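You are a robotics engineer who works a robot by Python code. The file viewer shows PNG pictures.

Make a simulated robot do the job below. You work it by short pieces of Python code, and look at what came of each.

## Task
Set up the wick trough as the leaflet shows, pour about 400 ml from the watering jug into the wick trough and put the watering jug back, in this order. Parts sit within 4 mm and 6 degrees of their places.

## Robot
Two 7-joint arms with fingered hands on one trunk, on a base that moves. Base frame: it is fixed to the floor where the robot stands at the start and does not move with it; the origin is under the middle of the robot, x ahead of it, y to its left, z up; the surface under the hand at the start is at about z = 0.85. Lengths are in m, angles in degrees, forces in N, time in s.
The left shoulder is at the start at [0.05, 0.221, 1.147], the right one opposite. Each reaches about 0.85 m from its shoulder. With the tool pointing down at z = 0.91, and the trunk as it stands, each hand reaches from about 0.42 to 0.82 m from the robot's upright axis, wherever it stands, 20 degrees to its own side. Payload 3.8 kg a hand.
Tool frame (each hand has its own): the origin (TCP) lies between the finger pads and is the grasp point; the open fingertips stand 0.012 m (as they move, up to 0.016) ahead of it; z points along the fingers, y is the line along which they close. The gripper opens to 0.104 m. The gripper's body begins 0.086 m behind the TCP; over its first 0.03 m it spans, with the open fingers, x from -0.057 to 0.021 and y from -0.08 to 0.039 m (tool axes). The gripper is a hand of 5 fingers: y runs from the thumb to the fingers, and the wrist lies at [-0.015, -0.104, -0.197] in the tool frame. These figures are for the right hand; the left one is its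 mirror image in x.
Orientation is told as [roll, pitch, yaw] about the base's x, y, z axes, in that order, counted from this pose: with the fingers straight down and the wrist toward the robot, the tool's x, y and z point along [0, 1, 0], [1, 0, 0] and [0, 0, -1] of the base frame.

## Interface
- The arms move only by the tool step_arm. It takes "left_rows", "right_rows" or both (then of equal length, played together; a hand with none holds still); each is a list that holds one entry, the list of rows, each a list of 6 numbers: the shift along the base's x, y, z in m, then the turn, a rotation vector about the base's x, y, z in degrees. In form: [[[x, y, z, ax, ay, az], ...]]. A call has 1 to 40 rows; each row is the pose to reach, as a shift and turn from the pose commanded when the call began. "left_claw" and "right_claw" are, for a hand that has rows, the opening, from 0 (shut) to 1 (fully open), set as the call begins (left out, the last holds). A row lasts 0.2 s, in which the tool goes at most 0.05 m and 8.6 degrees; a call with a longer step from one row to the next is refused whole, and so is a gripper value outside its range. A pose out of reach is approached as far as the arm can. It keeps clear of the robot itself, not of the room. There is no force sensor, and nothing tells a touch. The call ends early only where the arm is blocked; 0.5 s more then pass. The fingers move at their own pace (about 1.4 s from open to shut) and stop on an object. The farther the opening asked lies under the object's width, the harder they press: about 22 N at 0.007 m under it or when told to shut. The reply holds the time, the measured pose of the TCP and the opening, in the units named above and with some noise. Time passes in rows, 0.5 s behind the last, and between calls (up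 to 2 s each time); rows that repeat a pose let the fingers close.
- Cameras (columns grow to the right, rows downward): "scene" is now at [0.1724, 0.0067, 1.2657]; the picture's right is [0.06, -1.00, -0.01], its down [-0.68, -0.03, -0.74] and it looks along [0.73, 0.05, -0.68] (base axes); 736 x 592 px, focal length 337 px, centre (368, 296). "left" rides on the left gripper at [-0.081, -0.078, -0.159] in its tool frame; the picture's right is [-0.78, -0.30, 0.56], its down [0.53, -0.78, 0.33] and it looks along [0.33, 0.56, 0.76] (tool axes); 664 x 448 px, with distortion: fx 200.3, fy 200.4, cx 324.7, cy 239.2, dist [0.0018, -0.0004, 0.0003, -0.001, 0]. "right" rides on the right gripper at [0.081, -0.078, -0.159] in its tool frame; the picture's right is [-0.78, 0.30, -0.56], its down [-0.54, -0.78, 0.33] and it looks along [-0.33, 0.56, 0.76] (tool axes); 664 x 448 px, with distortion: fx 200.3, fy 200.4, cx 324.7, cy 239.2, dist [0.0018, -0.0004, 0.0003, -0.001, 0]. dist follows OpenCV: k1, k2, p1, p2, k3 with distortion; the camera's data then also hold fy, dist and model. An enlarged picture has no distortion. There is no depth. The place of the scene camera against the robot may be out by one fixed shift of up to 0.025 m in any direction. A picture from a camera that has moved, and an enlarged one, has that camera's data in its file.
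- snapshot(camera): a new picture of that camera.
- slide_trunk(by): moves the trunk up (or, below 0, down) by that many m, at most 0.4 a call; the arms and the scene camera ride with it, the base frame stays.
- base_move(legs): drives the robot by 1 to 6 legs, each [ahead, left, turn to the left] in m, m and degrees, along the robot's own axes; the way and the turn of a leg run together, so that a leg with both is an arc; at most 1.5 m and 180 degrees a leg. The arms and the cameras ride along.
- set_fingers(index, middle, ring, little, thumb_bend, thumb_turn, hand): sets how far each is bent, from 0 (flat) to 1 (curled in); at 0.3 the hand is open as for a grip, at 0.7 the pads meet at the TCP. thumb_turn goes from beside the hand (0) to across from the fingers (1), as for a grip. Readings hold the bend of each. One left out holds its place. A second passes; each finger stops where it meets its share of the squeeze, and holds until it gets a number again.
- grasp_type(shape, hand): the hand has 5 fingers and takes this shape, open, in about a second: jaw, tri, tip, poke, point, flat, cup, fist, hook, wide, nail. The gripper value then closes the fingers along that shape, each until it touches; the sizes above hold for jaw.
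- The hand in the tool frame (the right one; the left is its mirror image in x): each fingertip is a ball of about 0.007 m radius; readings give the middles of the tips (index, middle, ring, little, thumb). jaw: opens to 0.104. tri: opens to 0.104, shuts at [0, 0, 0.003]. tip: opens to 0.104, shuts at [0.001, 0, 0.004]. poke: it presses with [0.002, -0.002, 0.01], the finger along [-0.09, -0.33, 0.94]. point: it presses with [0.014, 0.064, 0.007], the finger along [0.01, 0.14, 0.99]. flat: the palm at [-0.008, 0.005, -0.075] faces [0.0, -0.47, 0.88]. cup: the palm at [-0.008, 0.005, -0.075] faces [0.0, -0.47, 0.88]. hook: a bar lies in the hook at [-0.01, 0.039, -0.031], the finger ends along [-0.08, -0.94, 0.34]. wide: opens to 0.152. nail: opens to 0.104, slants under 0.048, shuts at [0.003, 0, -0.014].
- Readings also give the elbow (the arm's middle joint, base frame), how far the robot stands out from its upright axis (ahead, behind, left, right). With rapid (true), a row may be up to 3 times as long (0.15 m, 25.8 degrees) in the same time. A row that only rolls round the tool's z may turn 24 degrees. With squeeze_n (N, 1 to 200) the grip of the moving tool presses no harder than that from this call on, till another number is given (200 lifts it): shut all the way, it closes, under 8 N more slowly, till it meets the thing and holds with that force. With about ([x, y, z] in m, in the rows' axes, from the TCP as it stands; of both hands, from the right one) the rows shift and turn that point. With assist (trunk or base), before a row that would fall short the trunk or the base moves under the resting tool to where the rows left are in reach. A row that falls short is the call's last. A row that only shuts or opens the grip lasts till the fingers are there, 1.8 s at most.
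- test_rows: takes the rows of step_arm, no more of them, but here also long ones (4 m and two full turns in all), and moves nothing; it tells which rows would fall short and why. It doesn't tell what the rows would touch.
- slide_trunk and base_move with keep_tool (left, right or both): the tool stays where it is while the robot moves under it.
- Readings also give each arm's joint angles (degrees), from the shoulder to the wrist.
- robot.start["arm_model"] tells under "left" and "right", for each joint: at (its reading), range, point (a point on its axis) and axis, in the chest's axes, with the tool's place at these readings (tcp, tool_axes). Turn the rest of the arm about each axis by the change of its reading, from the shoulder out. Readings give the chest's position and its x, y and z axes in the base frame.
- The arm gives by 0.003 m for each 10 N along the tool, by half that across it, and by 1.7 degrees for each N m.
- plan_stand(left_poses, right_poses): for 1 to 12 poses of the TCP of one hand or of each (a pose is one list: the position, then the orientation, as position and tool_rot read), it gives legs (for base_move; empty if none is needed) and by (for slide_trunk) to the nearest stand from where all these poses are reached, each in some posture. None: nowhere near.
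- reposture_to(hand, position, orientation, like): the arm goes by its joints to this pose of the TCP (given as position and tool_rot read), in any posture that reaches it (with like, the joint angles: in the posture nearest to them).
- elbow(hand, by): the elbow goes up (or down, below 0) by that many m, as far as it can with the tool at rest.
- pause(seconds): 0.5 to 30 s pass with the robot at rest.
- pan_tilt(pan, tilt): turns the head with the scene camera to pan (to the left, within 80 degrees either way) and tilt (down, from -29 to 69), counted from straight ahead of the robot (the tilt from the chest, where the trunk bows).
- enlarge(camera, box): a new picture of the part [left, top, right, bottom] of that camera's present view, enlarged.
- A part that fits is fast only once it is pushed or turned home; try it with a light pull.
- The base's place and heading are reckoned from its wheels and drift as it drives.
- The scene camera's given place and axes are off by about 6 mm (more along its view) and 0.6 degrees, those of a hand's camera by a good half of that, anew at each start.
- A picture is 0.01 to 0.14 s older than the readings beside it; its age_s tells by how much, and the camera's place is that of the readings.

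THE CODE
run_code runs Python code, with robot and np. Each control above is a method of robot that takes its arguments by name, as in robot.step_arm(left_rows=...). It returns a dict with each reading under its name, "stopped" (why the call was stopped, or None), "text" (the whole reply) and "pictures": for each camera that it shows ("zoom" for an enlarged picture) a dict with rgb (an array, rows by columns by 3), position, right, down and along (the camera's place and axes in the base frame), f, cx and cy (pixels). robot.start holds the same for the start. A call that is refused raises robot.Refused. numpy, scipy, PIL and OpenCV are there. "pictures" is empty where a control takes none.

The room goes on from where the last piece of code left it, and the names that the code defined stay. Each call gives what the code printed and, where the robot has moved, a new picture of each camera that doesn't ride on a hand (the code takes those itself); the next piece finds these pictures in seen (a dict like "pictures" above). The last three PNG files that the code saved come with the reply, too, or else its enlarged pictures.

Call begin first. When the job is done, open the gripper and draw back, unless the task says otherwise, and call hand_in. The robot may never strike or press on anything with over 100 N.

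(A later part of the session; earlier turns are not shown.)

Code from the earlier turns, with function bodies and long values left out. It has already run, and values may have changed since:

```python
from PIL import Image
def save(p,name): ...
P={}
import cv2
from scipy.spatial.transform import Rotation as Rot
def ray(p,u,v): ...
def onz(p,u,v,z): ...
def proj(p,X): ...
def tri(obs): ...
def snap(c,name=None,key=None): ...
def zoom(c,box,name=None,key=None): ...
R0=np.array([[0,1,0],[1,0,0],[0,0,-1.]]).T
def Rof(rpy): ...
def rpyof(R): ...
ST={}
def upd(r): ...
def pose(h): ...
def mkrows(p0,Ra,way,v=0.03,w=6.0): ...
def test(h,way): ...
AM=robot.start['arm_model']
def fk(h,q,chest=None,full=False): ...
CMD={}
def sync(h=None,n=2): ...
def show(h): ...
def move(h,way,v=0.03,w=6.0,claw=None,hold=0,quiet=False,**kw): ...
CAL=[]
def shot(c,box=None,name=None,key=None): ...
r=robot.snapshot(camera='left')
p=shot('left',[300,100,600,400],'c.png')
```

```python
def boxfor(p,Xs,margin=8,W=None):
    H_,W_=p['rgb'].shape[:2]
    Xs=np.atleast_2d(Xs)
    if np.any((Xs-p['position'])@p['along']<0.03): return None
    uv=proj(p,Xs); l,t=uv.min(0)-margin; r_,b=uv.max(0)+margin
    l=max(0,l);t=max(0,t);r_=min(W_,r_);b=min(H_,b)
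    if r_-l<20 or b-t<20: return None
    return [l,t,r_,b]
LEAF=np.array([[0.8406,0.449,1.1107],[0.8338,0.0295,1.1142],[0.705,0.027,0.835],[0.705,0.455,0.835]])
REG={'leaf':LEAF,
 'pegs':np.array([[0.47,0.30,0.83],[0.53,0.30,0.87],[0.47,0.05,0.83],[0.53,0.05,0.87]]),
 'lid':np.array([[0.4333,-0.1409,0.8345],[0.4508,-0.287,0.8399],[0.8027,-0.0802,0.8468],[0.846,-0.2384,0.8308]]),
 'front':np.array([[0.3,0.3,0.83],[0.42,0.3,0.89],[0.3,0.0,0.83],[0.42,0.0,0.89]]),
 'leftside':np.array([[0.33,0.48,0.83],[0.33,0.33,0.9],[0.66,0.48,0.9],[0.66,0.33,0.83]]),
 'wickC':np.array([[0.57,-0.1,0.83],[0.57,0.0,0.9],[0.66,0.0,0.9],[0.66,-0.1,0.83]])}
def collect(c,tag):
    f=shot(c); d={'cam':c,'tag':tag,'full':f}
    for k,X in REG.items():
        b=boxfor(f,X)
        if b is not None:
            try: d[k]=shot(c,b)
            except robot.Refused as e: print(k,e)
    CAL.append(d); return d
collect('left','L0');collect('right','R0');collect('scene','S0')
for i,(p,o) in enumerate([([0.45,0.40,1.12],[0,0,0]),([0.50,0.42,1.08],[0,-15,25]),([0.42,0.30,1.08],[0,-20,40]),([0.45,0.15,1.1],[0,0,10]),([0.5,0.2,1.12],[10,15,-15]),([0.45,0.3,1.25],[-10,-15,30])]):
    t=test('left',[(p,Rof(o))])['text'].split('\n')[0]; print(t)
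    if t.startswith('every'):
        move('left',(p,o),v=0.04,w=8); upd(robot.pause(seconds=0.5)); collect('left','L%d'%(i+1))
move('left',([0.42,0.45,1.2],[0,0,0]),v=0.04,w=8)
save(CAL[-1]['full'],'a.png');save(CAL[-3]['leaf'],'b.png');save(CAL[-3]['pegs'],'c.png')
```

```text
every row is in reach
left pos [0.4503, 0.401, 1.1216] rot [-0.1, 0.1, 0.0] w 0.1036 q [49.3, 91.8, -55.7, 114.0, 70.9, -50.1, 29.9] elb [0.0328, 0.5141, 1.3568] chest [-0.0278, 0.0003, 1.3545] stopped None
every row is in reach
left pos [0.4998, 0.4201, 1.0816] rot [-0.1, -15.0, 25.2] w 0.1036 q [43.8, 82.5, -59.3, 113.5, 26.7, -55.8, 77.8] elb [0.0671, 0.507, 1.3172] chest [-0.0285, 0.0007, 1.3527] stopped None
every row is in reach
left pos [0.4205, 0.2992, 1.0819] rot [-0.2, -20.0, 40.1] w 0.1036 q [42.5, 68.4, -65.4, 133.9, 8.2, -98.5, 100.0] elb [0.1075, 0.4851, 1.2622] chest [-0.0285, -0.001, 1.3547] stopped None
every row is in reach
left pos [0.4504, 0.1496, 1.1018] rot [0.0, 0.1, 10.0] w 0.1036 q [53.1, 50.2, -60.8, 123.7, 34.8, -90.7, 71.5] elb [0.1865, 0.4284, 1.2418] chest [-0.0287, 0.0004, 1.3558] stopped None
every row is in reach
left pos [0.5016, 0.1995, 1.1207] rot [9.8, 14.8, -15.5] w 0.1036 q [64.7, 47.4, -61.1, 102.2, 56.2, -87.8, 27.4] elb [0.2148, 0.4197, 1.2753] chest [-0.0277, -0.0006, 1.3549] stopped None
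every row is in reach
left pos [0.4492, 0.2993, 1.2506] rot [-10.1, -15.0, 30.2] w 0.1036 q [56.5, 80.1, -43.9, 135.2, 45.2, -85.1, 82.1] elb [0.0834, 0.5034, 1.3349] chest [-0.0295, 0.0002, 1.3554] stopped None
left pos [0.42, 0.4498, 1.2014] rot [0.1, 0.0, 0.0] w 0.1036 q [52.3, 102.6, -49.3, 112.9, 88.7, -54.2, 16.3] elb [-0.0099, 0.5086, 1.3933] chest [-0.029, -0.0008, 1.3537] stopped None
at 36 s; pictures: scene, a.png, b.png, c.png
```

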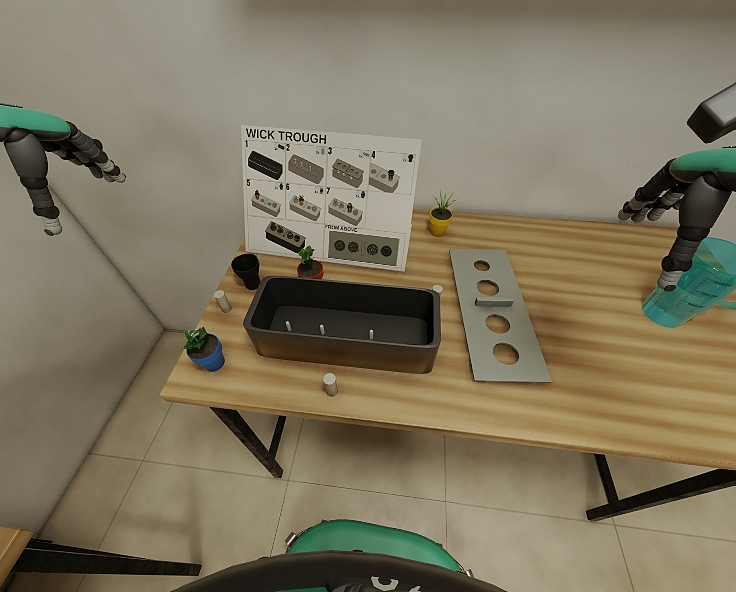

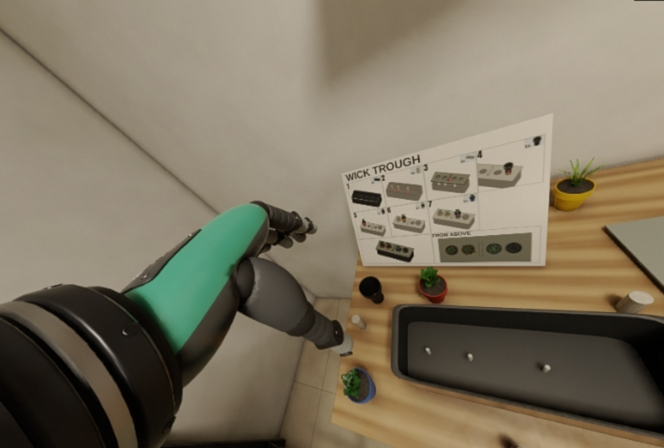

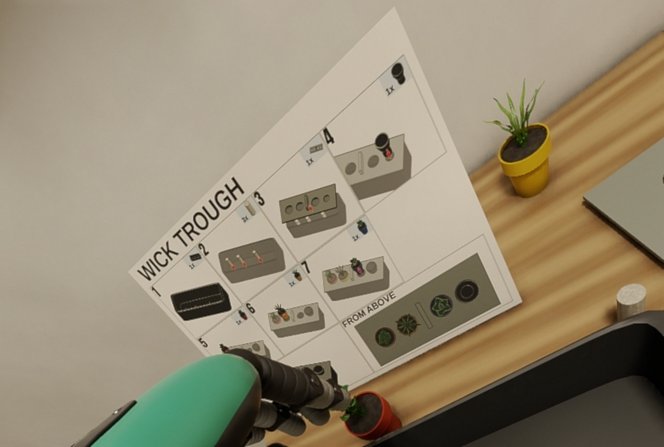

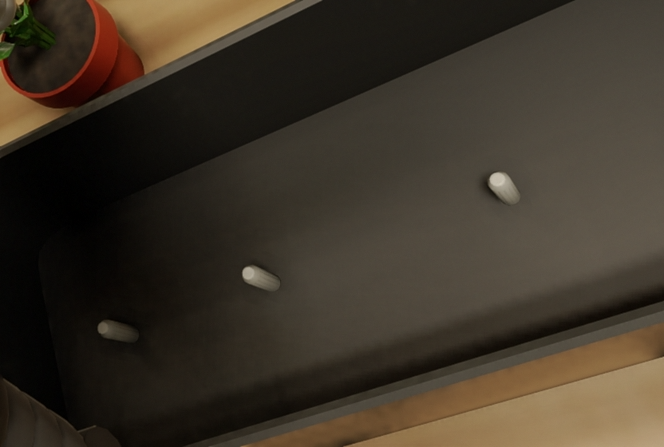

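```python
collect('scene','S1')
for i,(p,o) in enumerate([([0.45,-0.1,1.12],[0,0,0]),([0.45,0.05,1.1],[0,-10,-10]),([0.5,0.0,1.1],[0,-20,-30]),([0.45,-0.15,1.08],[0,-20,-30]),([0.5,-0.05,1.12],[-10,15,15]),([0.55,-0.3,1.1],[0,0,0]),([0.45,-0.2,1.25],[10,-15,-10])]):
    t=test('right',[(p,Rof(o))])['text'].split('\n')[0]; print(t)
    if t.startswith('every'):
        move('right',(p,o),v=0.04,w=8); upd(robot.pause(seconds=0.5)); collect('right','R%d'%(i+1))
move('right',([0.42,-0.38,1.2],[0,0,0]),v=0.04,w=8)
for i,(pa,ti) in enumerate([(25,40),(-10,45),(15,60),(10,50)]):
    upd(robot.pan_tilt(pan=pa,tilt=ti)); upd(robot.pause(seconds=0.5)); collect('scene','S%d'%(i+2))
print([d['tag'] for d in CAL])
D={d['tag']:d for d in CAL}
save(D['R2']['full'],'a.png');save(D['R1']['wickC'],'b.png');save(D['R6']['lid'],'c.png')
```

```text
every row is in reach
right pos [0.4507, -0.1008, 1.1194] rot [0.3, -0.1, -0.1] w 0.1039 q [78.9, 48.8, -84.5, 122.3, -133.6, 80.8, -104.3] elb [0.2214, -0.4227, 1.3132] chest [-0.0291, -0.0001, 1.3527] stopped None
every row is in reach
right pos [0.4496, 0.0497, 1.0995] rot [0.1, -10.2, -9.8] w 0.1039 q [83.2, 15.2, -96.4, 107.0, -144.9, 94.9, -77.2] elb [0.2982, -0.2677, 1.313] chest [-0.0289, -0.0002, 1.3526] stopped None
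every row is in reach
right pos [0.4995, -0.0006, 1.099] rot [0.2, -20.2, -30.2] w 0.1039 q [89.3, 9.9, -106.6, 96.6, -142.9, 102.4, -60.5] elb [0.3052, -0.2433, 1.3472] chest [-0.0285, -0.0007, 1.3556] stopped None
every row is in reach
right pos [0.4501, -0.1523, 1.0803] rot [0.3, -20.2, -30.1] w 0.104 q [99.8, 36.0, -122.9, 124.4, -147.6, 96.3, -52.1] elb [0.2627, -0.372, 1.3813] chest [-0.0291, 0.0015, 1.3549] stopped None
every row is in reach
right pos [0.5009, -0.0512, 1.1188] rot [-9.7, 15.1, 15.0] w 0.104 q [104.3, 25.1, -110.6, 93.0, -101.2, 68.0, -127.8] elb [0.2805, -0.3181, 1.4139] chest [-0.0283, 0.0007, 1.3568] stopped None
every row is in reach
right pos [0.5491, -0.3012, 1.0993] rot [0.1, -0.1, -0.1] w 0.104 q [104.6, 62.8, -117.5, 99.1, -113.6, 46.1, -131.5] elb [0.1638, -0.4686, 1.3808] chest [-0.0289, -0.0012, 1.3552] stopped None
every row is in reach
right pos [0.4501, -0.2008, 1.2504] rot [10.1, -15.2, -10.1] w 0.104 q [115.1, 74.8, -105.1, 136.5, -128.0, 68.2, -97.4] elb [0.1068, -0.4961, 1.3887] chest [-0.0289, 0.0009, 1.3558] stopped None
right pos [0.4204, -0.3806, 1.1987] rot [0.2, 0.0, 0.2] w 0.104 q [110.6, 96.1, -102.1, 122.1, -104.5, 64.8, -151.0] elb [0.0088, -0.5138, 1.3501] chest [-0.0284, 0.001, 1.3558] stopped None
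['L0', 'R0', 'S0', 'L1', 'L2', 'L3', 'L4', 'L5', 'L6', 'S1', 'R1', 'R2', 'R3', 'R4', 'R5', 'R6', 'R7', 'S2', 'S3', 'S4', 'S5']
at 59 s; pictures: scene, a.png, b.png, c.png
```

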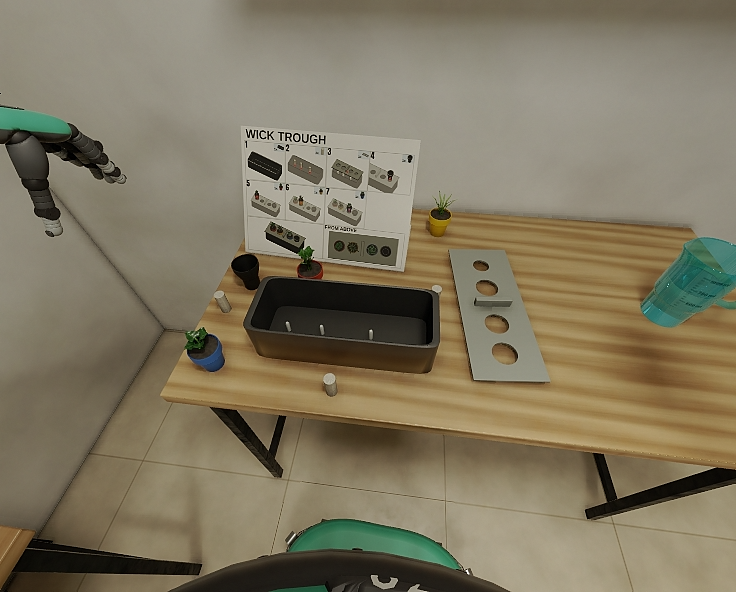

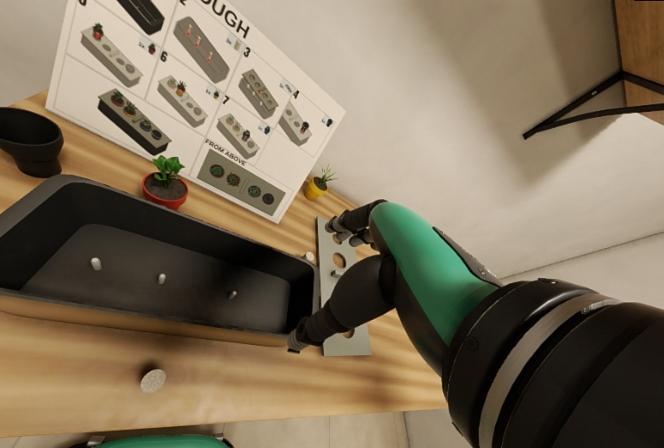

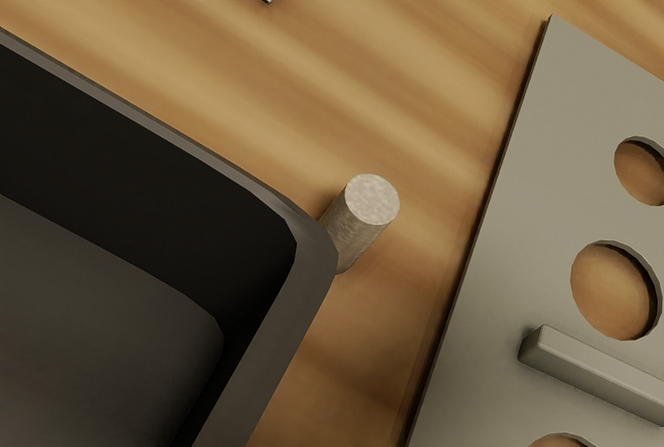

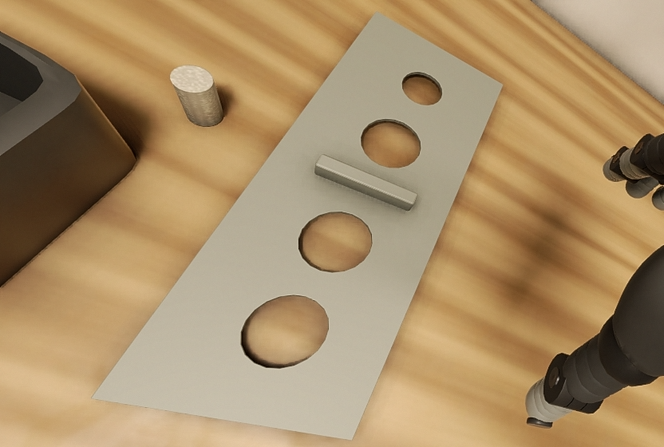

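```python
def rectify(p,O,ex,ey,W,H,res):
    xs,ys=np.meshgrid(np.arange(W),np.arange(H))
    X=O+xs[...,None]*ex*res+ys[...,None]*ey*res
    Xf=X.reshape(-1,3)
    uv=proj(p,Xf).reshape(H,W,2).astype(np.float32)
    dep=((Xf-p['position'])@p['along']).reshape(H,W)
    uv[dep<0.02]=-100
    return cv2.remap(np.asarray(p['rgb']).astype(np.uint8),uv[...,0],uv[...,1],cv2.INTER_LINEAR)
O=LEAF[0]; ex=LEAF[1]-LEAF[0]; ex/=np.linalg.norm(ex); ey=LEAF[3]-LEAF[0]; ey-=ex*(ey@ex); ey/=np.linalg.norm(ey)
res=0.0007; O2=O-ex*0.02-ey*0.02; W,H=660,520
RE={d['tag']:rectify(d['leaf'],O2,ex,ey,W,H,res) for d in CAL if 'leaf' in d}
def mosaic(ims,nc,scale=1):
    h,w=ims[0].shape[:2]; nr=(len(ims)+nc-1)//nc
    M=np.zeros((nr*h,nc*w,3),np.uint8)
    for i,im in enumerate(ims): M[i//nc*h:(i//nc+1)*h,i%nc*w:(i%nc+1)*w]=cv2.resize(im,(w,h))
    return cv2.resize(M,None,fx=scale,fy=scale,interpolation=cv2.INTER_AREA)
Image.fromarray(mosaic(list(RE.values()),5,0.4)).save('a.png')
ref=cv2.cvtColor(RE['S1'],cv2.COLOR_RGB2GRAY)
mask=np.zeros_like(ref);mask[50:440,50:610]=255
cs=cv2.goodFeaturesToTrack(ref,70,0.02,30,mask=mask,blockSize=9)[:,0].round().astype(int)
OBS=[]
def sub(m,x,y):
    def q(a,b,c): 
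        den=a-2*b+c
        return 0 if abs(den)<1e-9 else 0.5*(a-c)/den
    return x+q(*m[y,x-1:x+2]),y+q(*m[y-1:y+2,x])
hp=lambda g:cv2.GaussianBlur(g.astype(np.float32),(0,0),1.2)-cv2.GaussianBlur(g.astype(np.float32),(0,0),8)
refh=hp(ref)
for t,im in RE.items():
    g=np.pad(hp(cv2.cvtColor(im,cv2.COLOR_RGB2GRAY)),40);n=0
    for j,(x,y) in enumerate(cs):
        T=refh[y-18:y+19,x-18:x+19]; S=g[y+40-58:y+40+59,x+40-58:x+40+59]
        if S.shape!=(117,117): continue
        m=cv2.matchTemplate(S,T,cv2.TM_CCOEFF_NORMED); yy,xx=np.unravel_index(m.argmax(),m.shape)
        if m.max()>0.85 and 0<xx<80 and 0<yy<80:
            sx,sy=sub(m,xx,yy); X=O2+(x+sx-40)*ex*res+(y+sy-40)*ey*res
            uv=proj(D[t]['leaf'],X)[0]; OBS.append((t,'leaf','lf%d'%j,uv[0],uv[1])); n+=1
    print(t,n,end='; ')
# same-view pose consistency
for k in ['full','leaf','pegs']: print(D['L1'][k]['position'],D['L1'][k]['along'])
print(pose('left'))
```

```text
L0 67; R0 42; S0 70; L1 68; L2 60; L3 67; L4 60; L5 47; L6 69; S1 70; R1 52; R2 68; R3 36; R5 42; R6 18; R7 67; S2 70; S3 69; S4 70; S5 70; [0.3708 0.3186 1.2786] [ 0.5548  0.3336 -0.7622]
[0.3708 0.3186 1.2786] [ 0.5548  0.3336 -0.7622]
[0.3708 0.3186 1.2786] [ 0.5548  0.3336 -0.7622]
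(array([0.4209, 0.4506, 1.2018]), array([[-0.0017,  1.    ,  0.0017],
       [ 1.    ,  0.0017,  0.0017],
       [ 0.0017,  0.0017, -1.    ]]))
at 59 s; pictures: a.png
```

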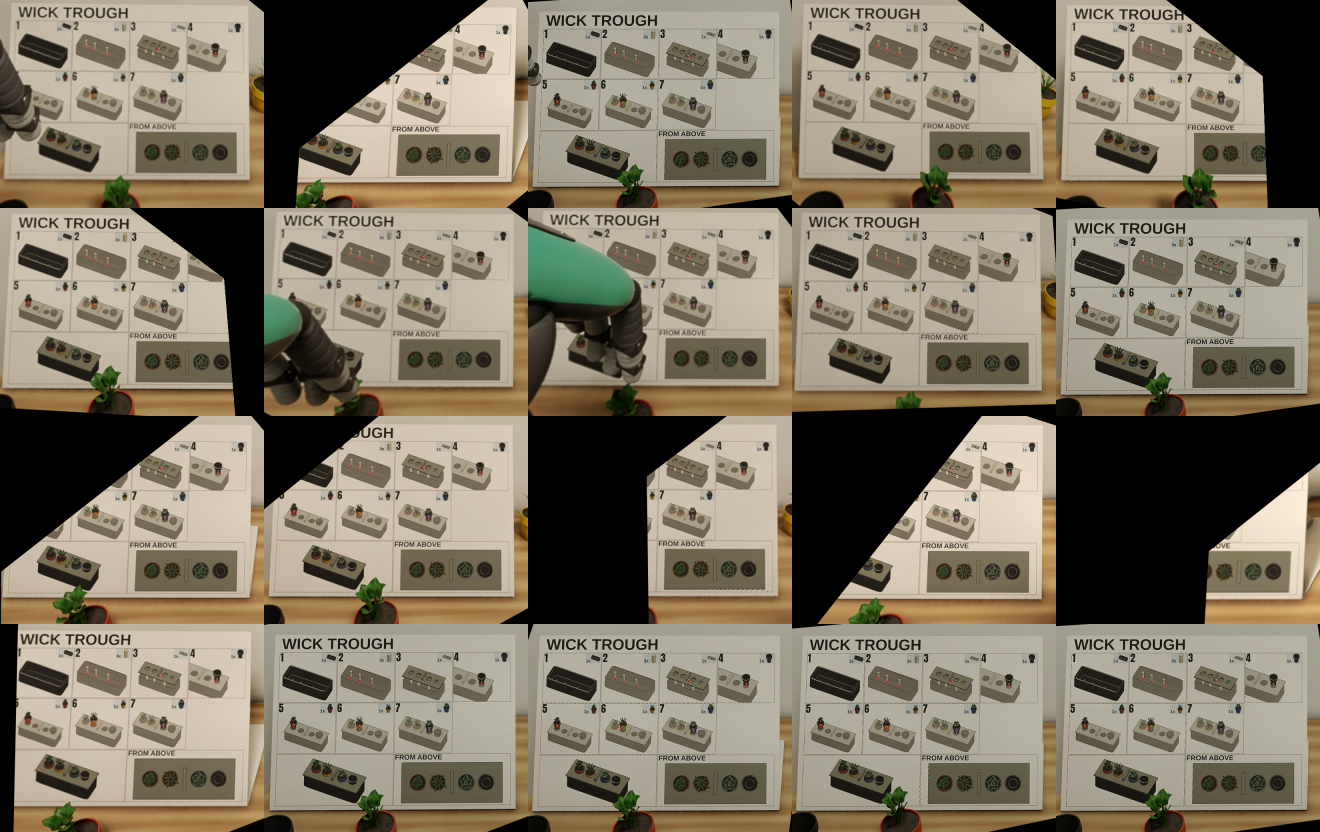

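```python
from scipy.optimize import least_squares
from scipy.sparse import lil_matrix
CC={'left':np.zeros(6),'right':np.zeros(6),'scene':np.zeros(6),'shift':np.zeros(3)}
def camR(p):
    M=np.array([p['right'],p['down'],p['along']]).T
    U,_,Vt=np.linalg.svd(M); return U@Vt
def corr(p,cc=None,extra=None):
    cc=cc or CC; c=p['cam']; M=camR(p); q=dict(p)
    pos=np.array(p['position'])+M@cc[c][:3]+(cc['shift'] if c=='scene' else 0)
    M=M@Rot.from_rotvec(cc[c][3:]).as_matrix()
    if extra is not None:
        pos=pos+extra[:3]; M=Rot.from_rotvec(extra[3:]).as_matrix()@M
    q['position']=pos;q['right'],q['down'],q['along']=M.T
    return q
def BA(OBS,sig_px=0.7):
    tags=sorted({o[0] for o in OBS}); 
    from collections import Counter
    cnt=Counter(o[2] for o in OBS); OBS=[o for o in OBS if cnt[o[2]]>=3]
    names=sorted({o[2] for o in OBS}); ti={t:i for i,t in enumerate(tags)}; ni={n:i for i,n in enumerate(names)}
    X0=np.array([tri([(corr(D[o[0]][o[1]]),o[3],o[4]) for o in OBS if o[2]==n])[0] for n in names])
    vi=np.array([ti[o[0]] for o in OBS]); pi=np.array([ni[o[2]] for o in OBS])
    xy=[];fs=[]
    for o in OBS:
        p=D[o[0]][o[1]]; d=ray(p,o[3],o[4])[1]; A=np.array([p['right'],p['down'],p['along']]).T; c=np.linalg.solve(A,d); xy.append(c[:2]/c[2]); fs.append(min(p['f'],700))
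    xy=np.array(xy);fs=np.array(fs)
    nv=len(tags)
    def unpack(x): return {'left':x[0:6],'right':x[6:12],'scene':x[12:18],'shift':x[18:21]},x[21:21+6*nv].reshape(nv,6),x[21+6*nv:].reshape(-1,3)
    pr=np.array(([0.004]*3+[np.radians(0.4)]*3)*2+[0.006]*3+[np.radians(0.6)]*3+[0.012]*3+([0.0006]*3+[np.radians(0.12)]*3)*nv)
    def f(x):
        cc,ex_,X=unpack(x); Ps=[];Ms=[]
        for t in tags:
            q=corr(D[t]['full'],cc,ex_[ti[t]]);Ps.append(q['position']);Ms.append([q['right'],q['down'],q['along']])
        Ps=np.array(Ps);Ms=np.array(Ms)
        c=np.einsum('nij,nj->ni',Ms[vi],X[pi]-Ps[vi])
        e=(c[:,:2]/c[:,2:]-xy)*fs[:,None]/sig_px
        e=e/np.sqrt(np.sqrt(1+(e**2).sum(1,keepdims=True)/4))
        return np.r_[e.ravel(),x[:len(pr)]/pr]
    x=np.r_[CC['left'],CC['right'],CC['scene'],CC['shift'],np.zeros(6*nv),X0.ravel()]
    for it in range(8):
        r0=f(x);J=np.zeros((len(r0),len(x)))
        for k in range(len(pr)):
            d=np.zeros(len(x));d[k]=1e-6;J[:,k]=(f(x+d)-r0)/1e-6
        for a in range(3):
            d=np.zeros(len(x));d[len(pr)+a::3]=1e-6;dd=(f(x+d)-r0)/1e-6
            rows=np.arange(2*len(OBS)); J[rows,len(pr)+3*np.repeat(pi,2)+a]=dd[:2*len(OBS)]
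        Hh=J.T@J; x=x-np.linalg.solve(Hh,J.T@r0)
    cc,ex_,X=unpack(x); r0=f(x); sd=np.sqrt(np.diag(np.linalg.inv(Hh)))
    e=np.linalg.norm(r0[:2*len(OBS)].reshape(-1,2),axis=1)*sig_px
    print('median px',np.median(e),'90%',np.percentile(e,90))
    for k,i in [('left',0),('right',6),('scene',12)]: print(k,cc[k][:3]*1000,np.degrees(cc[k][3:]),'sd',sd[i:i+3]*1000,np.degrees(sd[i+3:i+6]))
    print('shift',cc['shift']*1000,sd[18:21]*1000)
    print('view noise',ex_[:,:3].std(0)*1000,np.degrees(ex_[:,3:].std(0)))
    return {k:v.copy() for k,v in cc.items()},{t:ex_[ti[t]] for t in tags},{n:X[ni[n]] for n in names},[(o,ee) for o,ee in zip(OBS,e)]
CC,EX,PT,ERR=BA(OBS)
def cv_(t,k): return corr(D[t][k],None,EX.get(t))
def top(p,x0,x1,y0,y1,z,res=0.0005):
    # image: up=+x, left=+y
    return rectify(p,np.array([x1,y1,z]),np.array([0,-1.,0]),np.array([-1.,0,0]),int(round((y1-y0)/res)),int(round((x1-x0)/res)),res)
ts=[t for t in D if 'pegs' in D[t]];print(ts)
Image.fromarray(mosaic([top(cv_(t,'pegs'),0.46,0.54,0.05,0.31,0.857,0.0007) for t in ts],4)).save('a.png')
ts=[t for t in D if 'lid' in D[t]];print(ts)
Image.fromarray(mosaic([top(cv_(t,'lid'),0.41,0.87,-0.31,-0.06,0.835,0.0014) for t in ts],7)).save('b.png')
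```

```text
median px 0.1357493435394107 90% 0.8081245778191404
left [5.0655 0.6161 1.7674] [-0.0438  0.3218 -0.1878] sd [0.8631 1.0268 1.2481] [0.1039 0.1029 0.1191]
right [2.532  3.7585 2.4926] [ 0.313   0.0813 -0.0628] sd [1.2308 1.0337 1.1671] [0.1295 0.1092 0.1114]
scene [-1.1645  3.1693 -1.2086] [0.2627 0.1903 0.2679] sd [2.2984 2.4769 3.2562] [0.1427 0.1325 0.1192]
shift [9.1045 0.9994 1.0038] [2.7623 3.0606 3.7496]
view noise [0.2226 0.216  0.2753] [0.0734 0.0604 0.0774]
['L0', 'R0', 'S0', 'L1', 'L2', 'L3', 'L4', 'L5', 'L6', 'S1', 'R1', 'R2', 'R3', 'R5', 'R7', 'S2', 'S3', 'S4', 'S5']
['L0', 'R0', 'S0', 'L1', 'L4', 'L5', 'L6', 'S1', 'R1', 'R2', 'R3', 'R4', 'R5', 'R6', 'R7', 'S2', 'S3', 'S4', 'S5']
at 59 s; pictures: a.png, b.png
```

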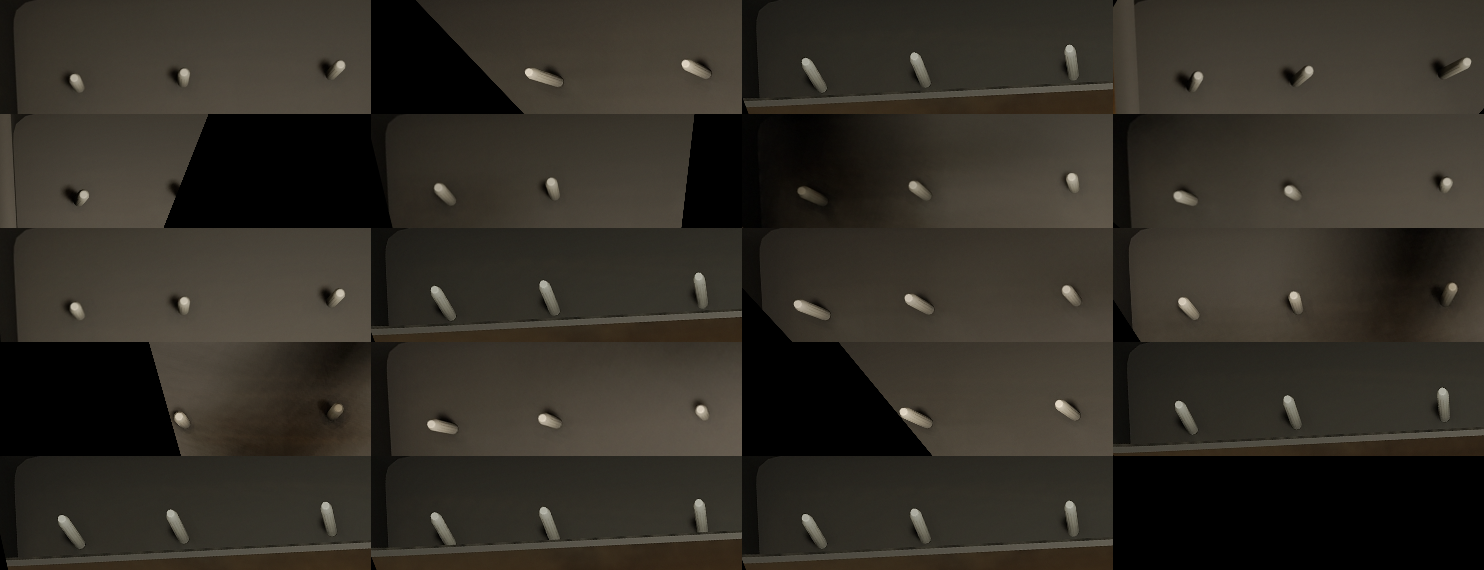

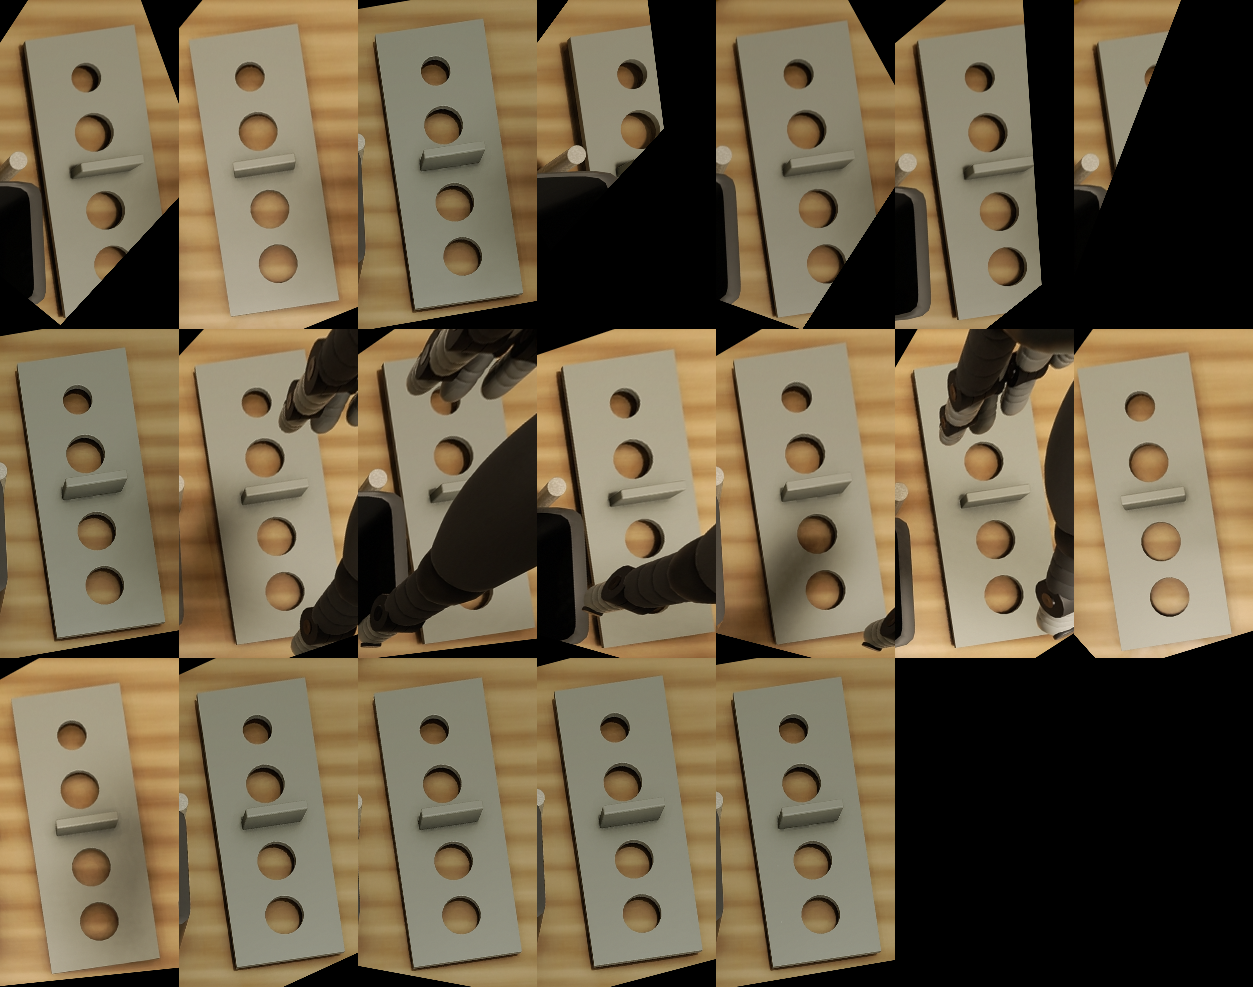

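```python
from scipy.ndimage import map_coordinates
def findcircle(p,c,r,search=0.008,mode='bright',res=None,rvar=0.0):
    res=res or max(0.00012,r/60)
    n=int((r*(1+rvar)+search)/res)+8
    O=np.array([c[0]+n*res,c[1]+n*res,c[2]])
    im=rectify(p,O,np.array([0,-1.,0]),np.array([-1.,0,0]),2*n+1,2*n+1,res)
    f=im.astype(np.float32); valid=cv2.erode((im.sum(2)>0).astype(np.uint8),np.ones((7,7)))
    if mode=='bright': g=f[...,2]
    elif mode=='dark': g=-f.mean(2)
    elif mode=='hole': g=-f[...,2]
    elif mode=='red': g=f[...,0]-f[...,1]
    elif mode=='blue': g=f[...,2]-f[...,0]
    elif mode=='yellow': g=f[...,1]-2*f[...,2]+0.5*f[...,0]
    g=cv2.GaussianBlur(g,(0,0),1.5); gx=cv2.Sobel(g,cv2.CV_32F,1,0)/8*valid; gy=cv2.Sobel(g,cv2.CV_32F,0,1)/8*valid
    mag=np.sqrt(gx**2+gy**2); s=1/(mag+2.0); gx*=s; gy*=s
    best=None
    for rr in ([r] if rvar==0 else r*np.linspace(1-rvar,1+rvar,21)):
        R=rr/res; k=int(R)+3; yy,xx=np.mgrid[-k:k+1,-k:k+1]; d=np.hypot(xx,yy)+1e-9; ring=np.exp(-(d-R)**2/2/0.8**2); ring/=ring.sum()
        m=-(cv2.filter2D(gx,-1,(ring*xx/d).astype(np.float32))+cv2.filter2D(gy,-1,(ring*yy/d).astype(np.float32)))
        sN=int(search/res); mm=m[n-sN:n+sN+1,n-sN:n+sN+1]; y,x=np.unravel_index(mm.argmax(),mm.shape); y+=n-sN;x+=n-sN
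        if best is None or mm.max()>best[0]:
            sx,sy=sub(m,x,y); best=(float(mm.max()),sx,sy,rr)
    sc,sx,sy,rr=best
    X=O+np.array([-sy*res,-sx*res,0]); vis=im.copy(); cv2.circle(vis,(int(sx*16),int(sy*16)),int(rr/res*16),(255,0,255),1,cv2.LINE_AA,4)
    return X,rr,sc,vis
LM={'wA':([0.365,0.138,0.895],0.012,'bright',['front']),'wB':([0.505,0.412,0.895],0.012,'bright',['leftside']),'wC':([0.617,-0.048,0.895],0.012,'bright',['wickC']),
'p1':([0.4928,0.2596,0.872],0.0028,'bright',['pegs']),'p2':([0.4956,0.184,0.872],0.0028,'bright',['pegs']),'p3':([0.4999,0.076,0.872],0.0028,'bright',['pegs']),
'h1':([0.497,-0.2,0.85],0.027,'hole',['lid']),'h2':([0.573,-0.187,0.85],0.027,'hole',['lid']),'h3':([0.68,-0.17,0.85],0.027,'hole',['lid']),'h4':([0.757,-0.16,0.85],0.021,'hole',['lid'])}
def runLM(search,rvar,thr=0.45):
    O2_=[];viss=[]
    for n,(c,r,mode,ks) in list(LM.items()):
        ob=[];rs=[];vv=[]
        for t in D:
            if ks[0] not in D[t]: continue
            p=cv_(t,ks[0]); uv=proj(p,np.array(c))[0]
            if not(0<uv[0]<p['rgb'].shape[1] and 0<uv[1]<p['rgb'].shape[0]): continue
            X,rr,sc,vis=findcircle(p,c,r,search,mode,rvar=rvar)
            if sc>thr*(0.7 if n[0]=='p' else 1):
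                u,v=proj(p,X)[0]; ob.append((t,ks[0],n,u,v)); rs.append(rr); vv.append(vis)
        while len(ob)>=3:
            X,e=tri([(cv_(o[0],o[1]),o[3],o[4]) for o in ob])
            if max(e)<0.002: break
            i=int(np.argmax(e)); ob.pop(i); rs.pop(i); vv.pop(i)
        if len(ob)>=3:
            print(n,X,'r',np.median(rs).round(4),len(ob),np.round(np.array(e)*1000,1)); LM[n]=(X,float(np.median(rs)),mode,ks); O2_+=ob
        else: print(n,'few',len(ob))
        viss+=[cv2.resize(v,(100,100)) for v in (vv+[np.zeros((9,9,3),np.uint8)]*14)[:14]]
    Image.fromarray(mosaic(viss,14)).save('a.png'); return O2_
o2=runLM(0.016,0.15)
o2=runLM(0.004,0.1)
```

```text
wA [0.3618 0.1328 0.9018] r 0.0111 13 [0.5 0.5 0.2 0.3 0.2 0.3 0.3 1.3 1.7 0.6 0.5 0.4 0.5]
wB [0.5148 0.4175 0.9023] r 0.0111 11 [0.3 0.1 0.1 0.2 0.5 0.1 0.1 0.1 0.1 0.1 0.1]
wC [ 0.6106 -0.0494  0.9022] r 0.0111 19 [0.6 1.2 0.2 0.3 0.2 0.5 0.2 0.1 0.7 0.6 0.1 1.9 0.6 1.8 0.2 0.1 0.4 0.2 0.1]
p1 [0.4802 0.2549 0.8825] r 0.0027 16 [0.5 0.5 0.1 0.2 0.3 0.1 0.3 0.1 0.4 1.3 0.9 0.7 0.5 0.4 0.4 0.5]
p2 [0.4841 0.1819 0.8821] r 0.0027 18 [0.6 0.9 0.7 0.3 0.3 0.1 0.5 0.2 0.5 1.2 0.8 0.7 0.7 0.3 0.5 0.5 0.5 0.6]
p3 [0.4895 0.0779 0.882 ] r 0.0027 17 [0.6 0.9 0.6 0.3 0.1 0.5 0.3 0.5 1.1 0.8 0.4 0.8 0.2 0.5 0.6 0.5 0.6]
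h1 [ 0.4939 -0.196   0.8626] r 0.0262 13 [1.1 0.3 0.4 0.8 0.2 1.1 0.9 0.7 1.  0.3 0.4 0.2 0.3]
h2 [ 0.5659 -0.1851  0.8633] r 0.0262 15 [0.8 1.  0.3 0.3 0.5 0.2 0.9 0.3 0.9 1.  0.8 0.3 0.4 0.3 0.3]
h3 [ 0.6686 -0.1697  0.864 ] r 0.0262 18 [0.8 0.8 0.5 0.2 0.2 0.4 0.5 0.7 0.9 0.3 1.9 0.7 1.7 0.7 0.6 0.6 0.5 0.5]
h4 [ 0.741  -0.1593  0.8638] r 0.0201 16 [0.6 0.4 0.4 0.2 0.1 0.2 0.4 0.9 1.  0.4 1.9 0.9 0.4 0.5 0.4 0.4]
wA [0.3619 0.1328 0.9017] r 0.0109 13 [0.5 0.5 0.2 0.3 0.2 0.2 0.3 1.3 1.7 0.6 0.5 0.4 0.5]
wB [0.5148 0.4175 0.9023] r 0.0109 11 [0.3 0.1 0.1 0.2 0.5 0.1 0.  0.2 0.1 0.1 0.1]
wC [ 0.6106 -0.0494  0.9022] r 0.0109 19 [0.6 1.2 0.3 0.3 0.2 0.5 0.2 0.2 0.7 0.6 0.1 1.9 0.6 1.8 0.2 0.1 0.4 0.1 0.2]
p1 [0.4802 0.2549 0.8825] r 0.0026 16 [0.5 0.4 0.1 0.2 0.3 0.1 0.3 0.1 0.4 1.3 0.9 0.7 0.5 0.4 0.4 0.5]
p2 [0.4841 0.1819 0.8821] r 0.0026 18 [0.6 0.9 0.7 0.3 0.3 0.1 0.5 0.2 0.5 1.2 0.8 0.7 0.7 0.3 0.5 0.5 0.5 0.6]
p3 [0.4895 0.0779 0.882 ] r 0.0026 17 [0.6 0.9 0.6 0.2 0.1 0.5 0.3 0.5 1.1 0.8 0.4 0.8 0.2 0.5 0.6 0.5 0.6]
h1 [ 0.4939 -0.196   0.8626] r 0.0257 13 [1.1 0.3 0.1 0.8 0.2 1.1 0.9 0.8 1.  0.3 0.4 0.2 0.3]
h2 [ 0.5658 -0.1851  0.8634] r 0.0257 15 [0.8 1.  0.3 0.3 0.4 0.2 0.9 0.3 0.9 1.  0.8 0.3 0.4 0.3 0.3]
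h3 [ 0.6686 -0.1697  0.864 ] r 0.0257 18 [0.8 0.8 0.5 0.2 0.2 0.4 0.5 0.7 0.9 0.3 1.9 0.7 1.7 0.7 0.6 0.6 0.6 0.5]
h4 [ 0.741  -0.1593  0.8638] r 0.0197 16 [0.6 0.4 0.4 0.2 0.1 0.2 0.3 0.9 1.  0.4 1.9 0.9 0.5 0.5 0.5 0.4]
at 59 s; pictures: a.png
```

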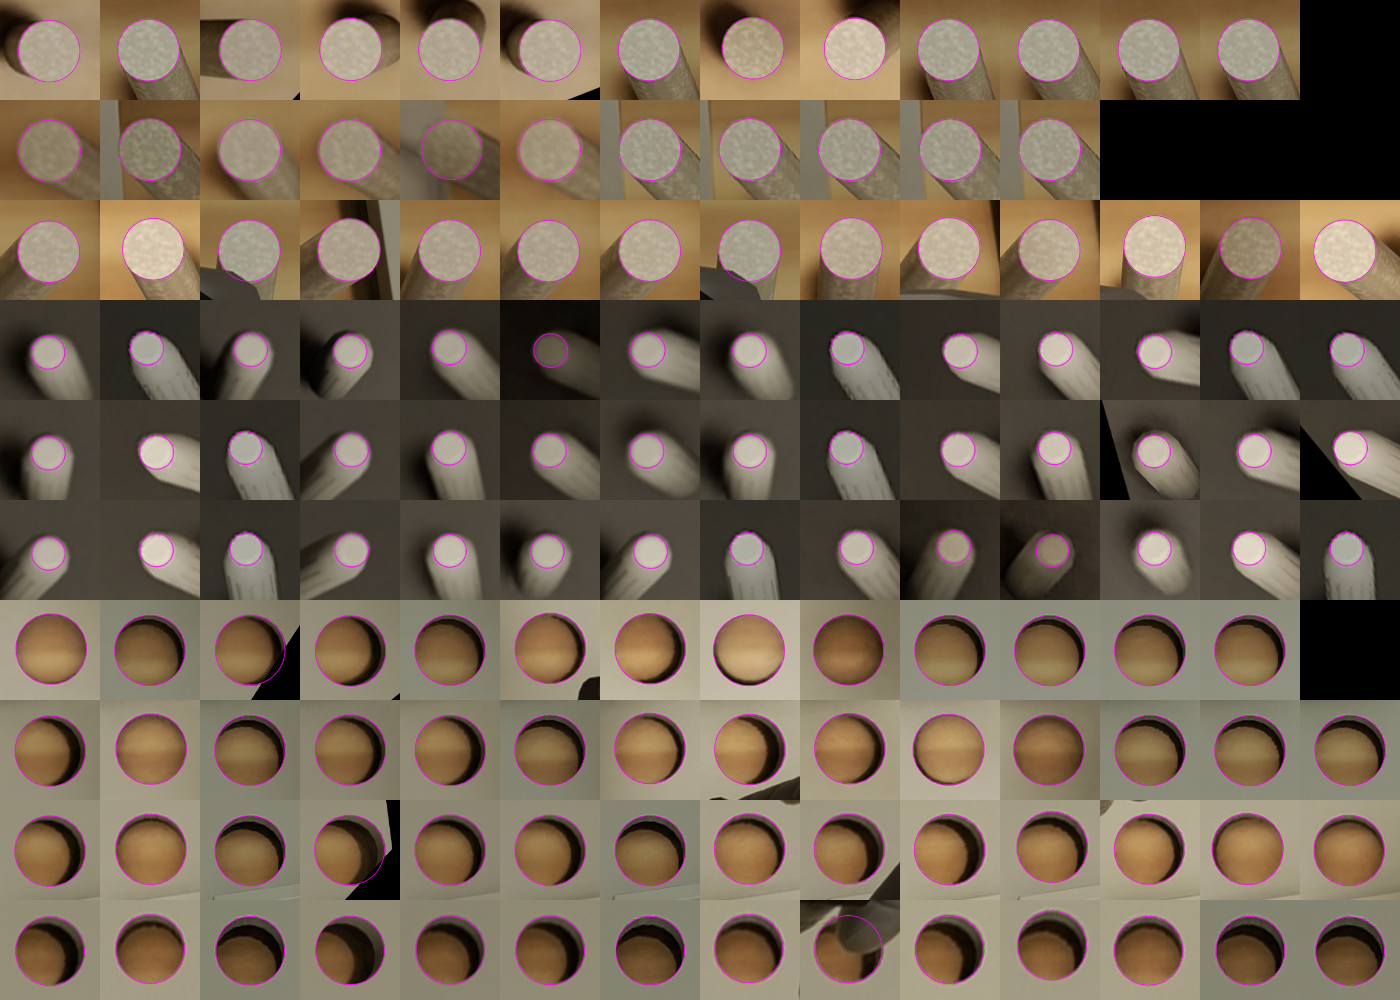

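```python
CC,EX,PT,ERR=BA(OBS+o2)
for n in LM: LM[n]=(PT[n],)+LM[n][1:]
o2=runLM(0.003,0.06)
CC,EX,PT,ERR=BA(OBS+o2)
for n in LM: print(n,PT[n]); LM[n]=(PT[n],)+LM[n][1:]
def grid(im,x1,y1,res,step=0.05):
    im=im.copy();H_,W_=im.shape[:2]
    for x in np.arange(np.floor(x1/step)*step,x1-H_*res,-step):
        r_=int(round((x1-x)/res)); cv2.line(im,(0,r_),(12,r_),(255,0,0),1); cv2.putText(im,'%.3f'%x,(13,r_+4),0,0.35,(255,0,0),1)
    for y in np.arange(np.floor(y1/step)*step,y1-W_*res,-step):
        c=int(round((y1-y)/res)); cv2.line(im,(c,0),(c,12),(255,0,0),1); cv2.putText(im,'%.3f'%y,(c-15,24),0,0.35,(255,0,0),1)
    return im
ims=[grid(top(cv_(t,'full'),0.38,0.60,-0.08,0.36,0.945,0.0006),0.60,0.36,0.0006) for t in ['L0','L4','S1','R1','L6','R3']]
Image.fromarray(mosaic(ims,2)).save('b.png')
ims=[grid(top(cv_(t,'leftside'),0.31,0.70,0.30,0.50,0.85,0.0006),0.70,0.50,0.0006) for t in ['L1','L2','L3','S1']]
Image.fromarray(mosaic(ims,4)).save('c.png')
```

```text
median px 0.13895686792930786 90% 0.6510768235223086
left [4.8241 0.3975 1.452 ] [-0.0467  0.2834 -0.2692] sd [0.7412 0.7344 0.9411] [0.091  0.086  0.1011]
right [2.1694 2.0692 0.8051] [ 0.1749  0.1554 -0.0887] sd [0.8976 0.7255 0.8427] [0.1055 0.0833 0.0948]
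scene [-1.7216  3.1621 -1.9497] [0.376  0.0956 0.1817] sd [1.7437 2.0179 2.6202] [0.1107 0.0885 0.1003]
shift [ 9.8294 -0.6544 -0.4271] [2.0633 2.0889 3.0271]
view noise [0.2492 0.3392 0.289 ] [0.0584 0.0675 0.058 ]
wA [0.3622 0.1327 0.9026] r 0.0109 14 [0.1 0.1 0.1 0.1 0.1 0.1 0.1 0.4 0.1 0.2 0.2 0.1 0.1 0.1]
wB [0.5149 0.4175 0.9028] r 0.0109 11 [0.3 0.2 0.2 0.2 0.2 0.2 0.1 0.1 0.1 0.1 0.1]
wC [ 0.6108 -0.0488  0.9032] r 0.0109 19 [0.2 0.4 0.1 0.1 0.1 0.3 0.  0.  0.2 0.2 0.  0.1 0.2 0.6 0.2 0.1 0.1 0.  0.1]
p1 [0.4803 0.2548 0.8838] r 0.0026 16 [0.2 0.  0.1 0.1 0.2 0.1 0.  0.1 0.1 0.2 0.1 0.1 0.1 0.1 0.1 0.1]
p2 [0.4841 0.182  0.8837] r 0.0026 18 [0.2 0.1 0.1 0.  0.2 0.1 0.1 0.  0.1 0.2 0.  0.  0.1 0.1 0.1 0.  0.1 0.1]
p3 [0.4895 0.0782 0.8836] r 0.0026 17 [0.1 0.2 0.1 0.  0.1 0.1 0.1 0.1 0.2 0.2 0.1 0.1 0.  0.1 0.1 0.1 0.1]
h1 [ 0.494  -0.1953  0.8644] r 0.0257 14 [0.1 0.1 0.1 0.1 0.1 0.1 0.3 0.1 0.5 0.5 0.  0.1 0.1 0.1]
h2 [ 0.5661 -0.1845  0.8648] r 0.0257 16 [0.1 0.2 0.1 0.1 0.1 0.  0.1 0.2 0.2 0.2 0.3 0.3 0.  0.1 0.  0. ]
h3 [ 0.6688 -0.1691  0.8652] r 0.0257 18 [0.1 0.2 0.1 0.1 0.1 0.1 0.1 0.2 0.1 0.1 0.2 0.2 0.6 0.2 0.1 0.1 0.1 0.1]
h4 [ 0.7408 -0.1583  0.8655] r 0.0195 17 [0.  0.2 0.2 0.2 0.1 0.1 0.2 0.2 0.2 0.1 0.3 1.3 0.2 0.2 0.2 0.2 0.2]
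median px 0.139539396103514 90% 0.6620665010629966
left [4.8465 0.4227 1.4364] [-0.0431  0.2811 -0.2719] sd [0.7397 0.7284 0.9349] [0.0908 0.0852 0.1007]
right [2.1885 2.0401 0.7739] [ 0.1645  0.1554 -0.0845] sd [0.8788 0.7214 0.8403] [0.1046 0.0832 0.0944]
scene [-1.7152  3.1743 -1.9834] [0.3781 0.092  0.1803] sd [1.7439 2.0182 2.6209] [0.1099 0.0881 0.1001]
shift [ 9.841  -0.7207 -0.444 ] [2.0637 2.0822 3.0212]
view noise [0.2489 0.3534 0.2833] [0.0598 0.0635 0.054 ]
wA [0.3622 0.1327 0.9025]
wB [0.5149 0.4175 0.9028]
wC [ 0.6109 -0.0488  0.9032]
p1 [0.4803 0.2548 0.8837]
p2 [0.4842 0.182  0.8836]
p3 [0.4896 0.0782 0.8836]
h1 [ 0.494  -0.1953  0.8645]
h2 [ 0.566  -0.1845  0.8649]
h3 [ 0.6688 -0.1691  0.8652]
h4 [ 0.7407 -0.1583  0.8656]
at 59 s; pictures: a.png, b.png, c.png
```

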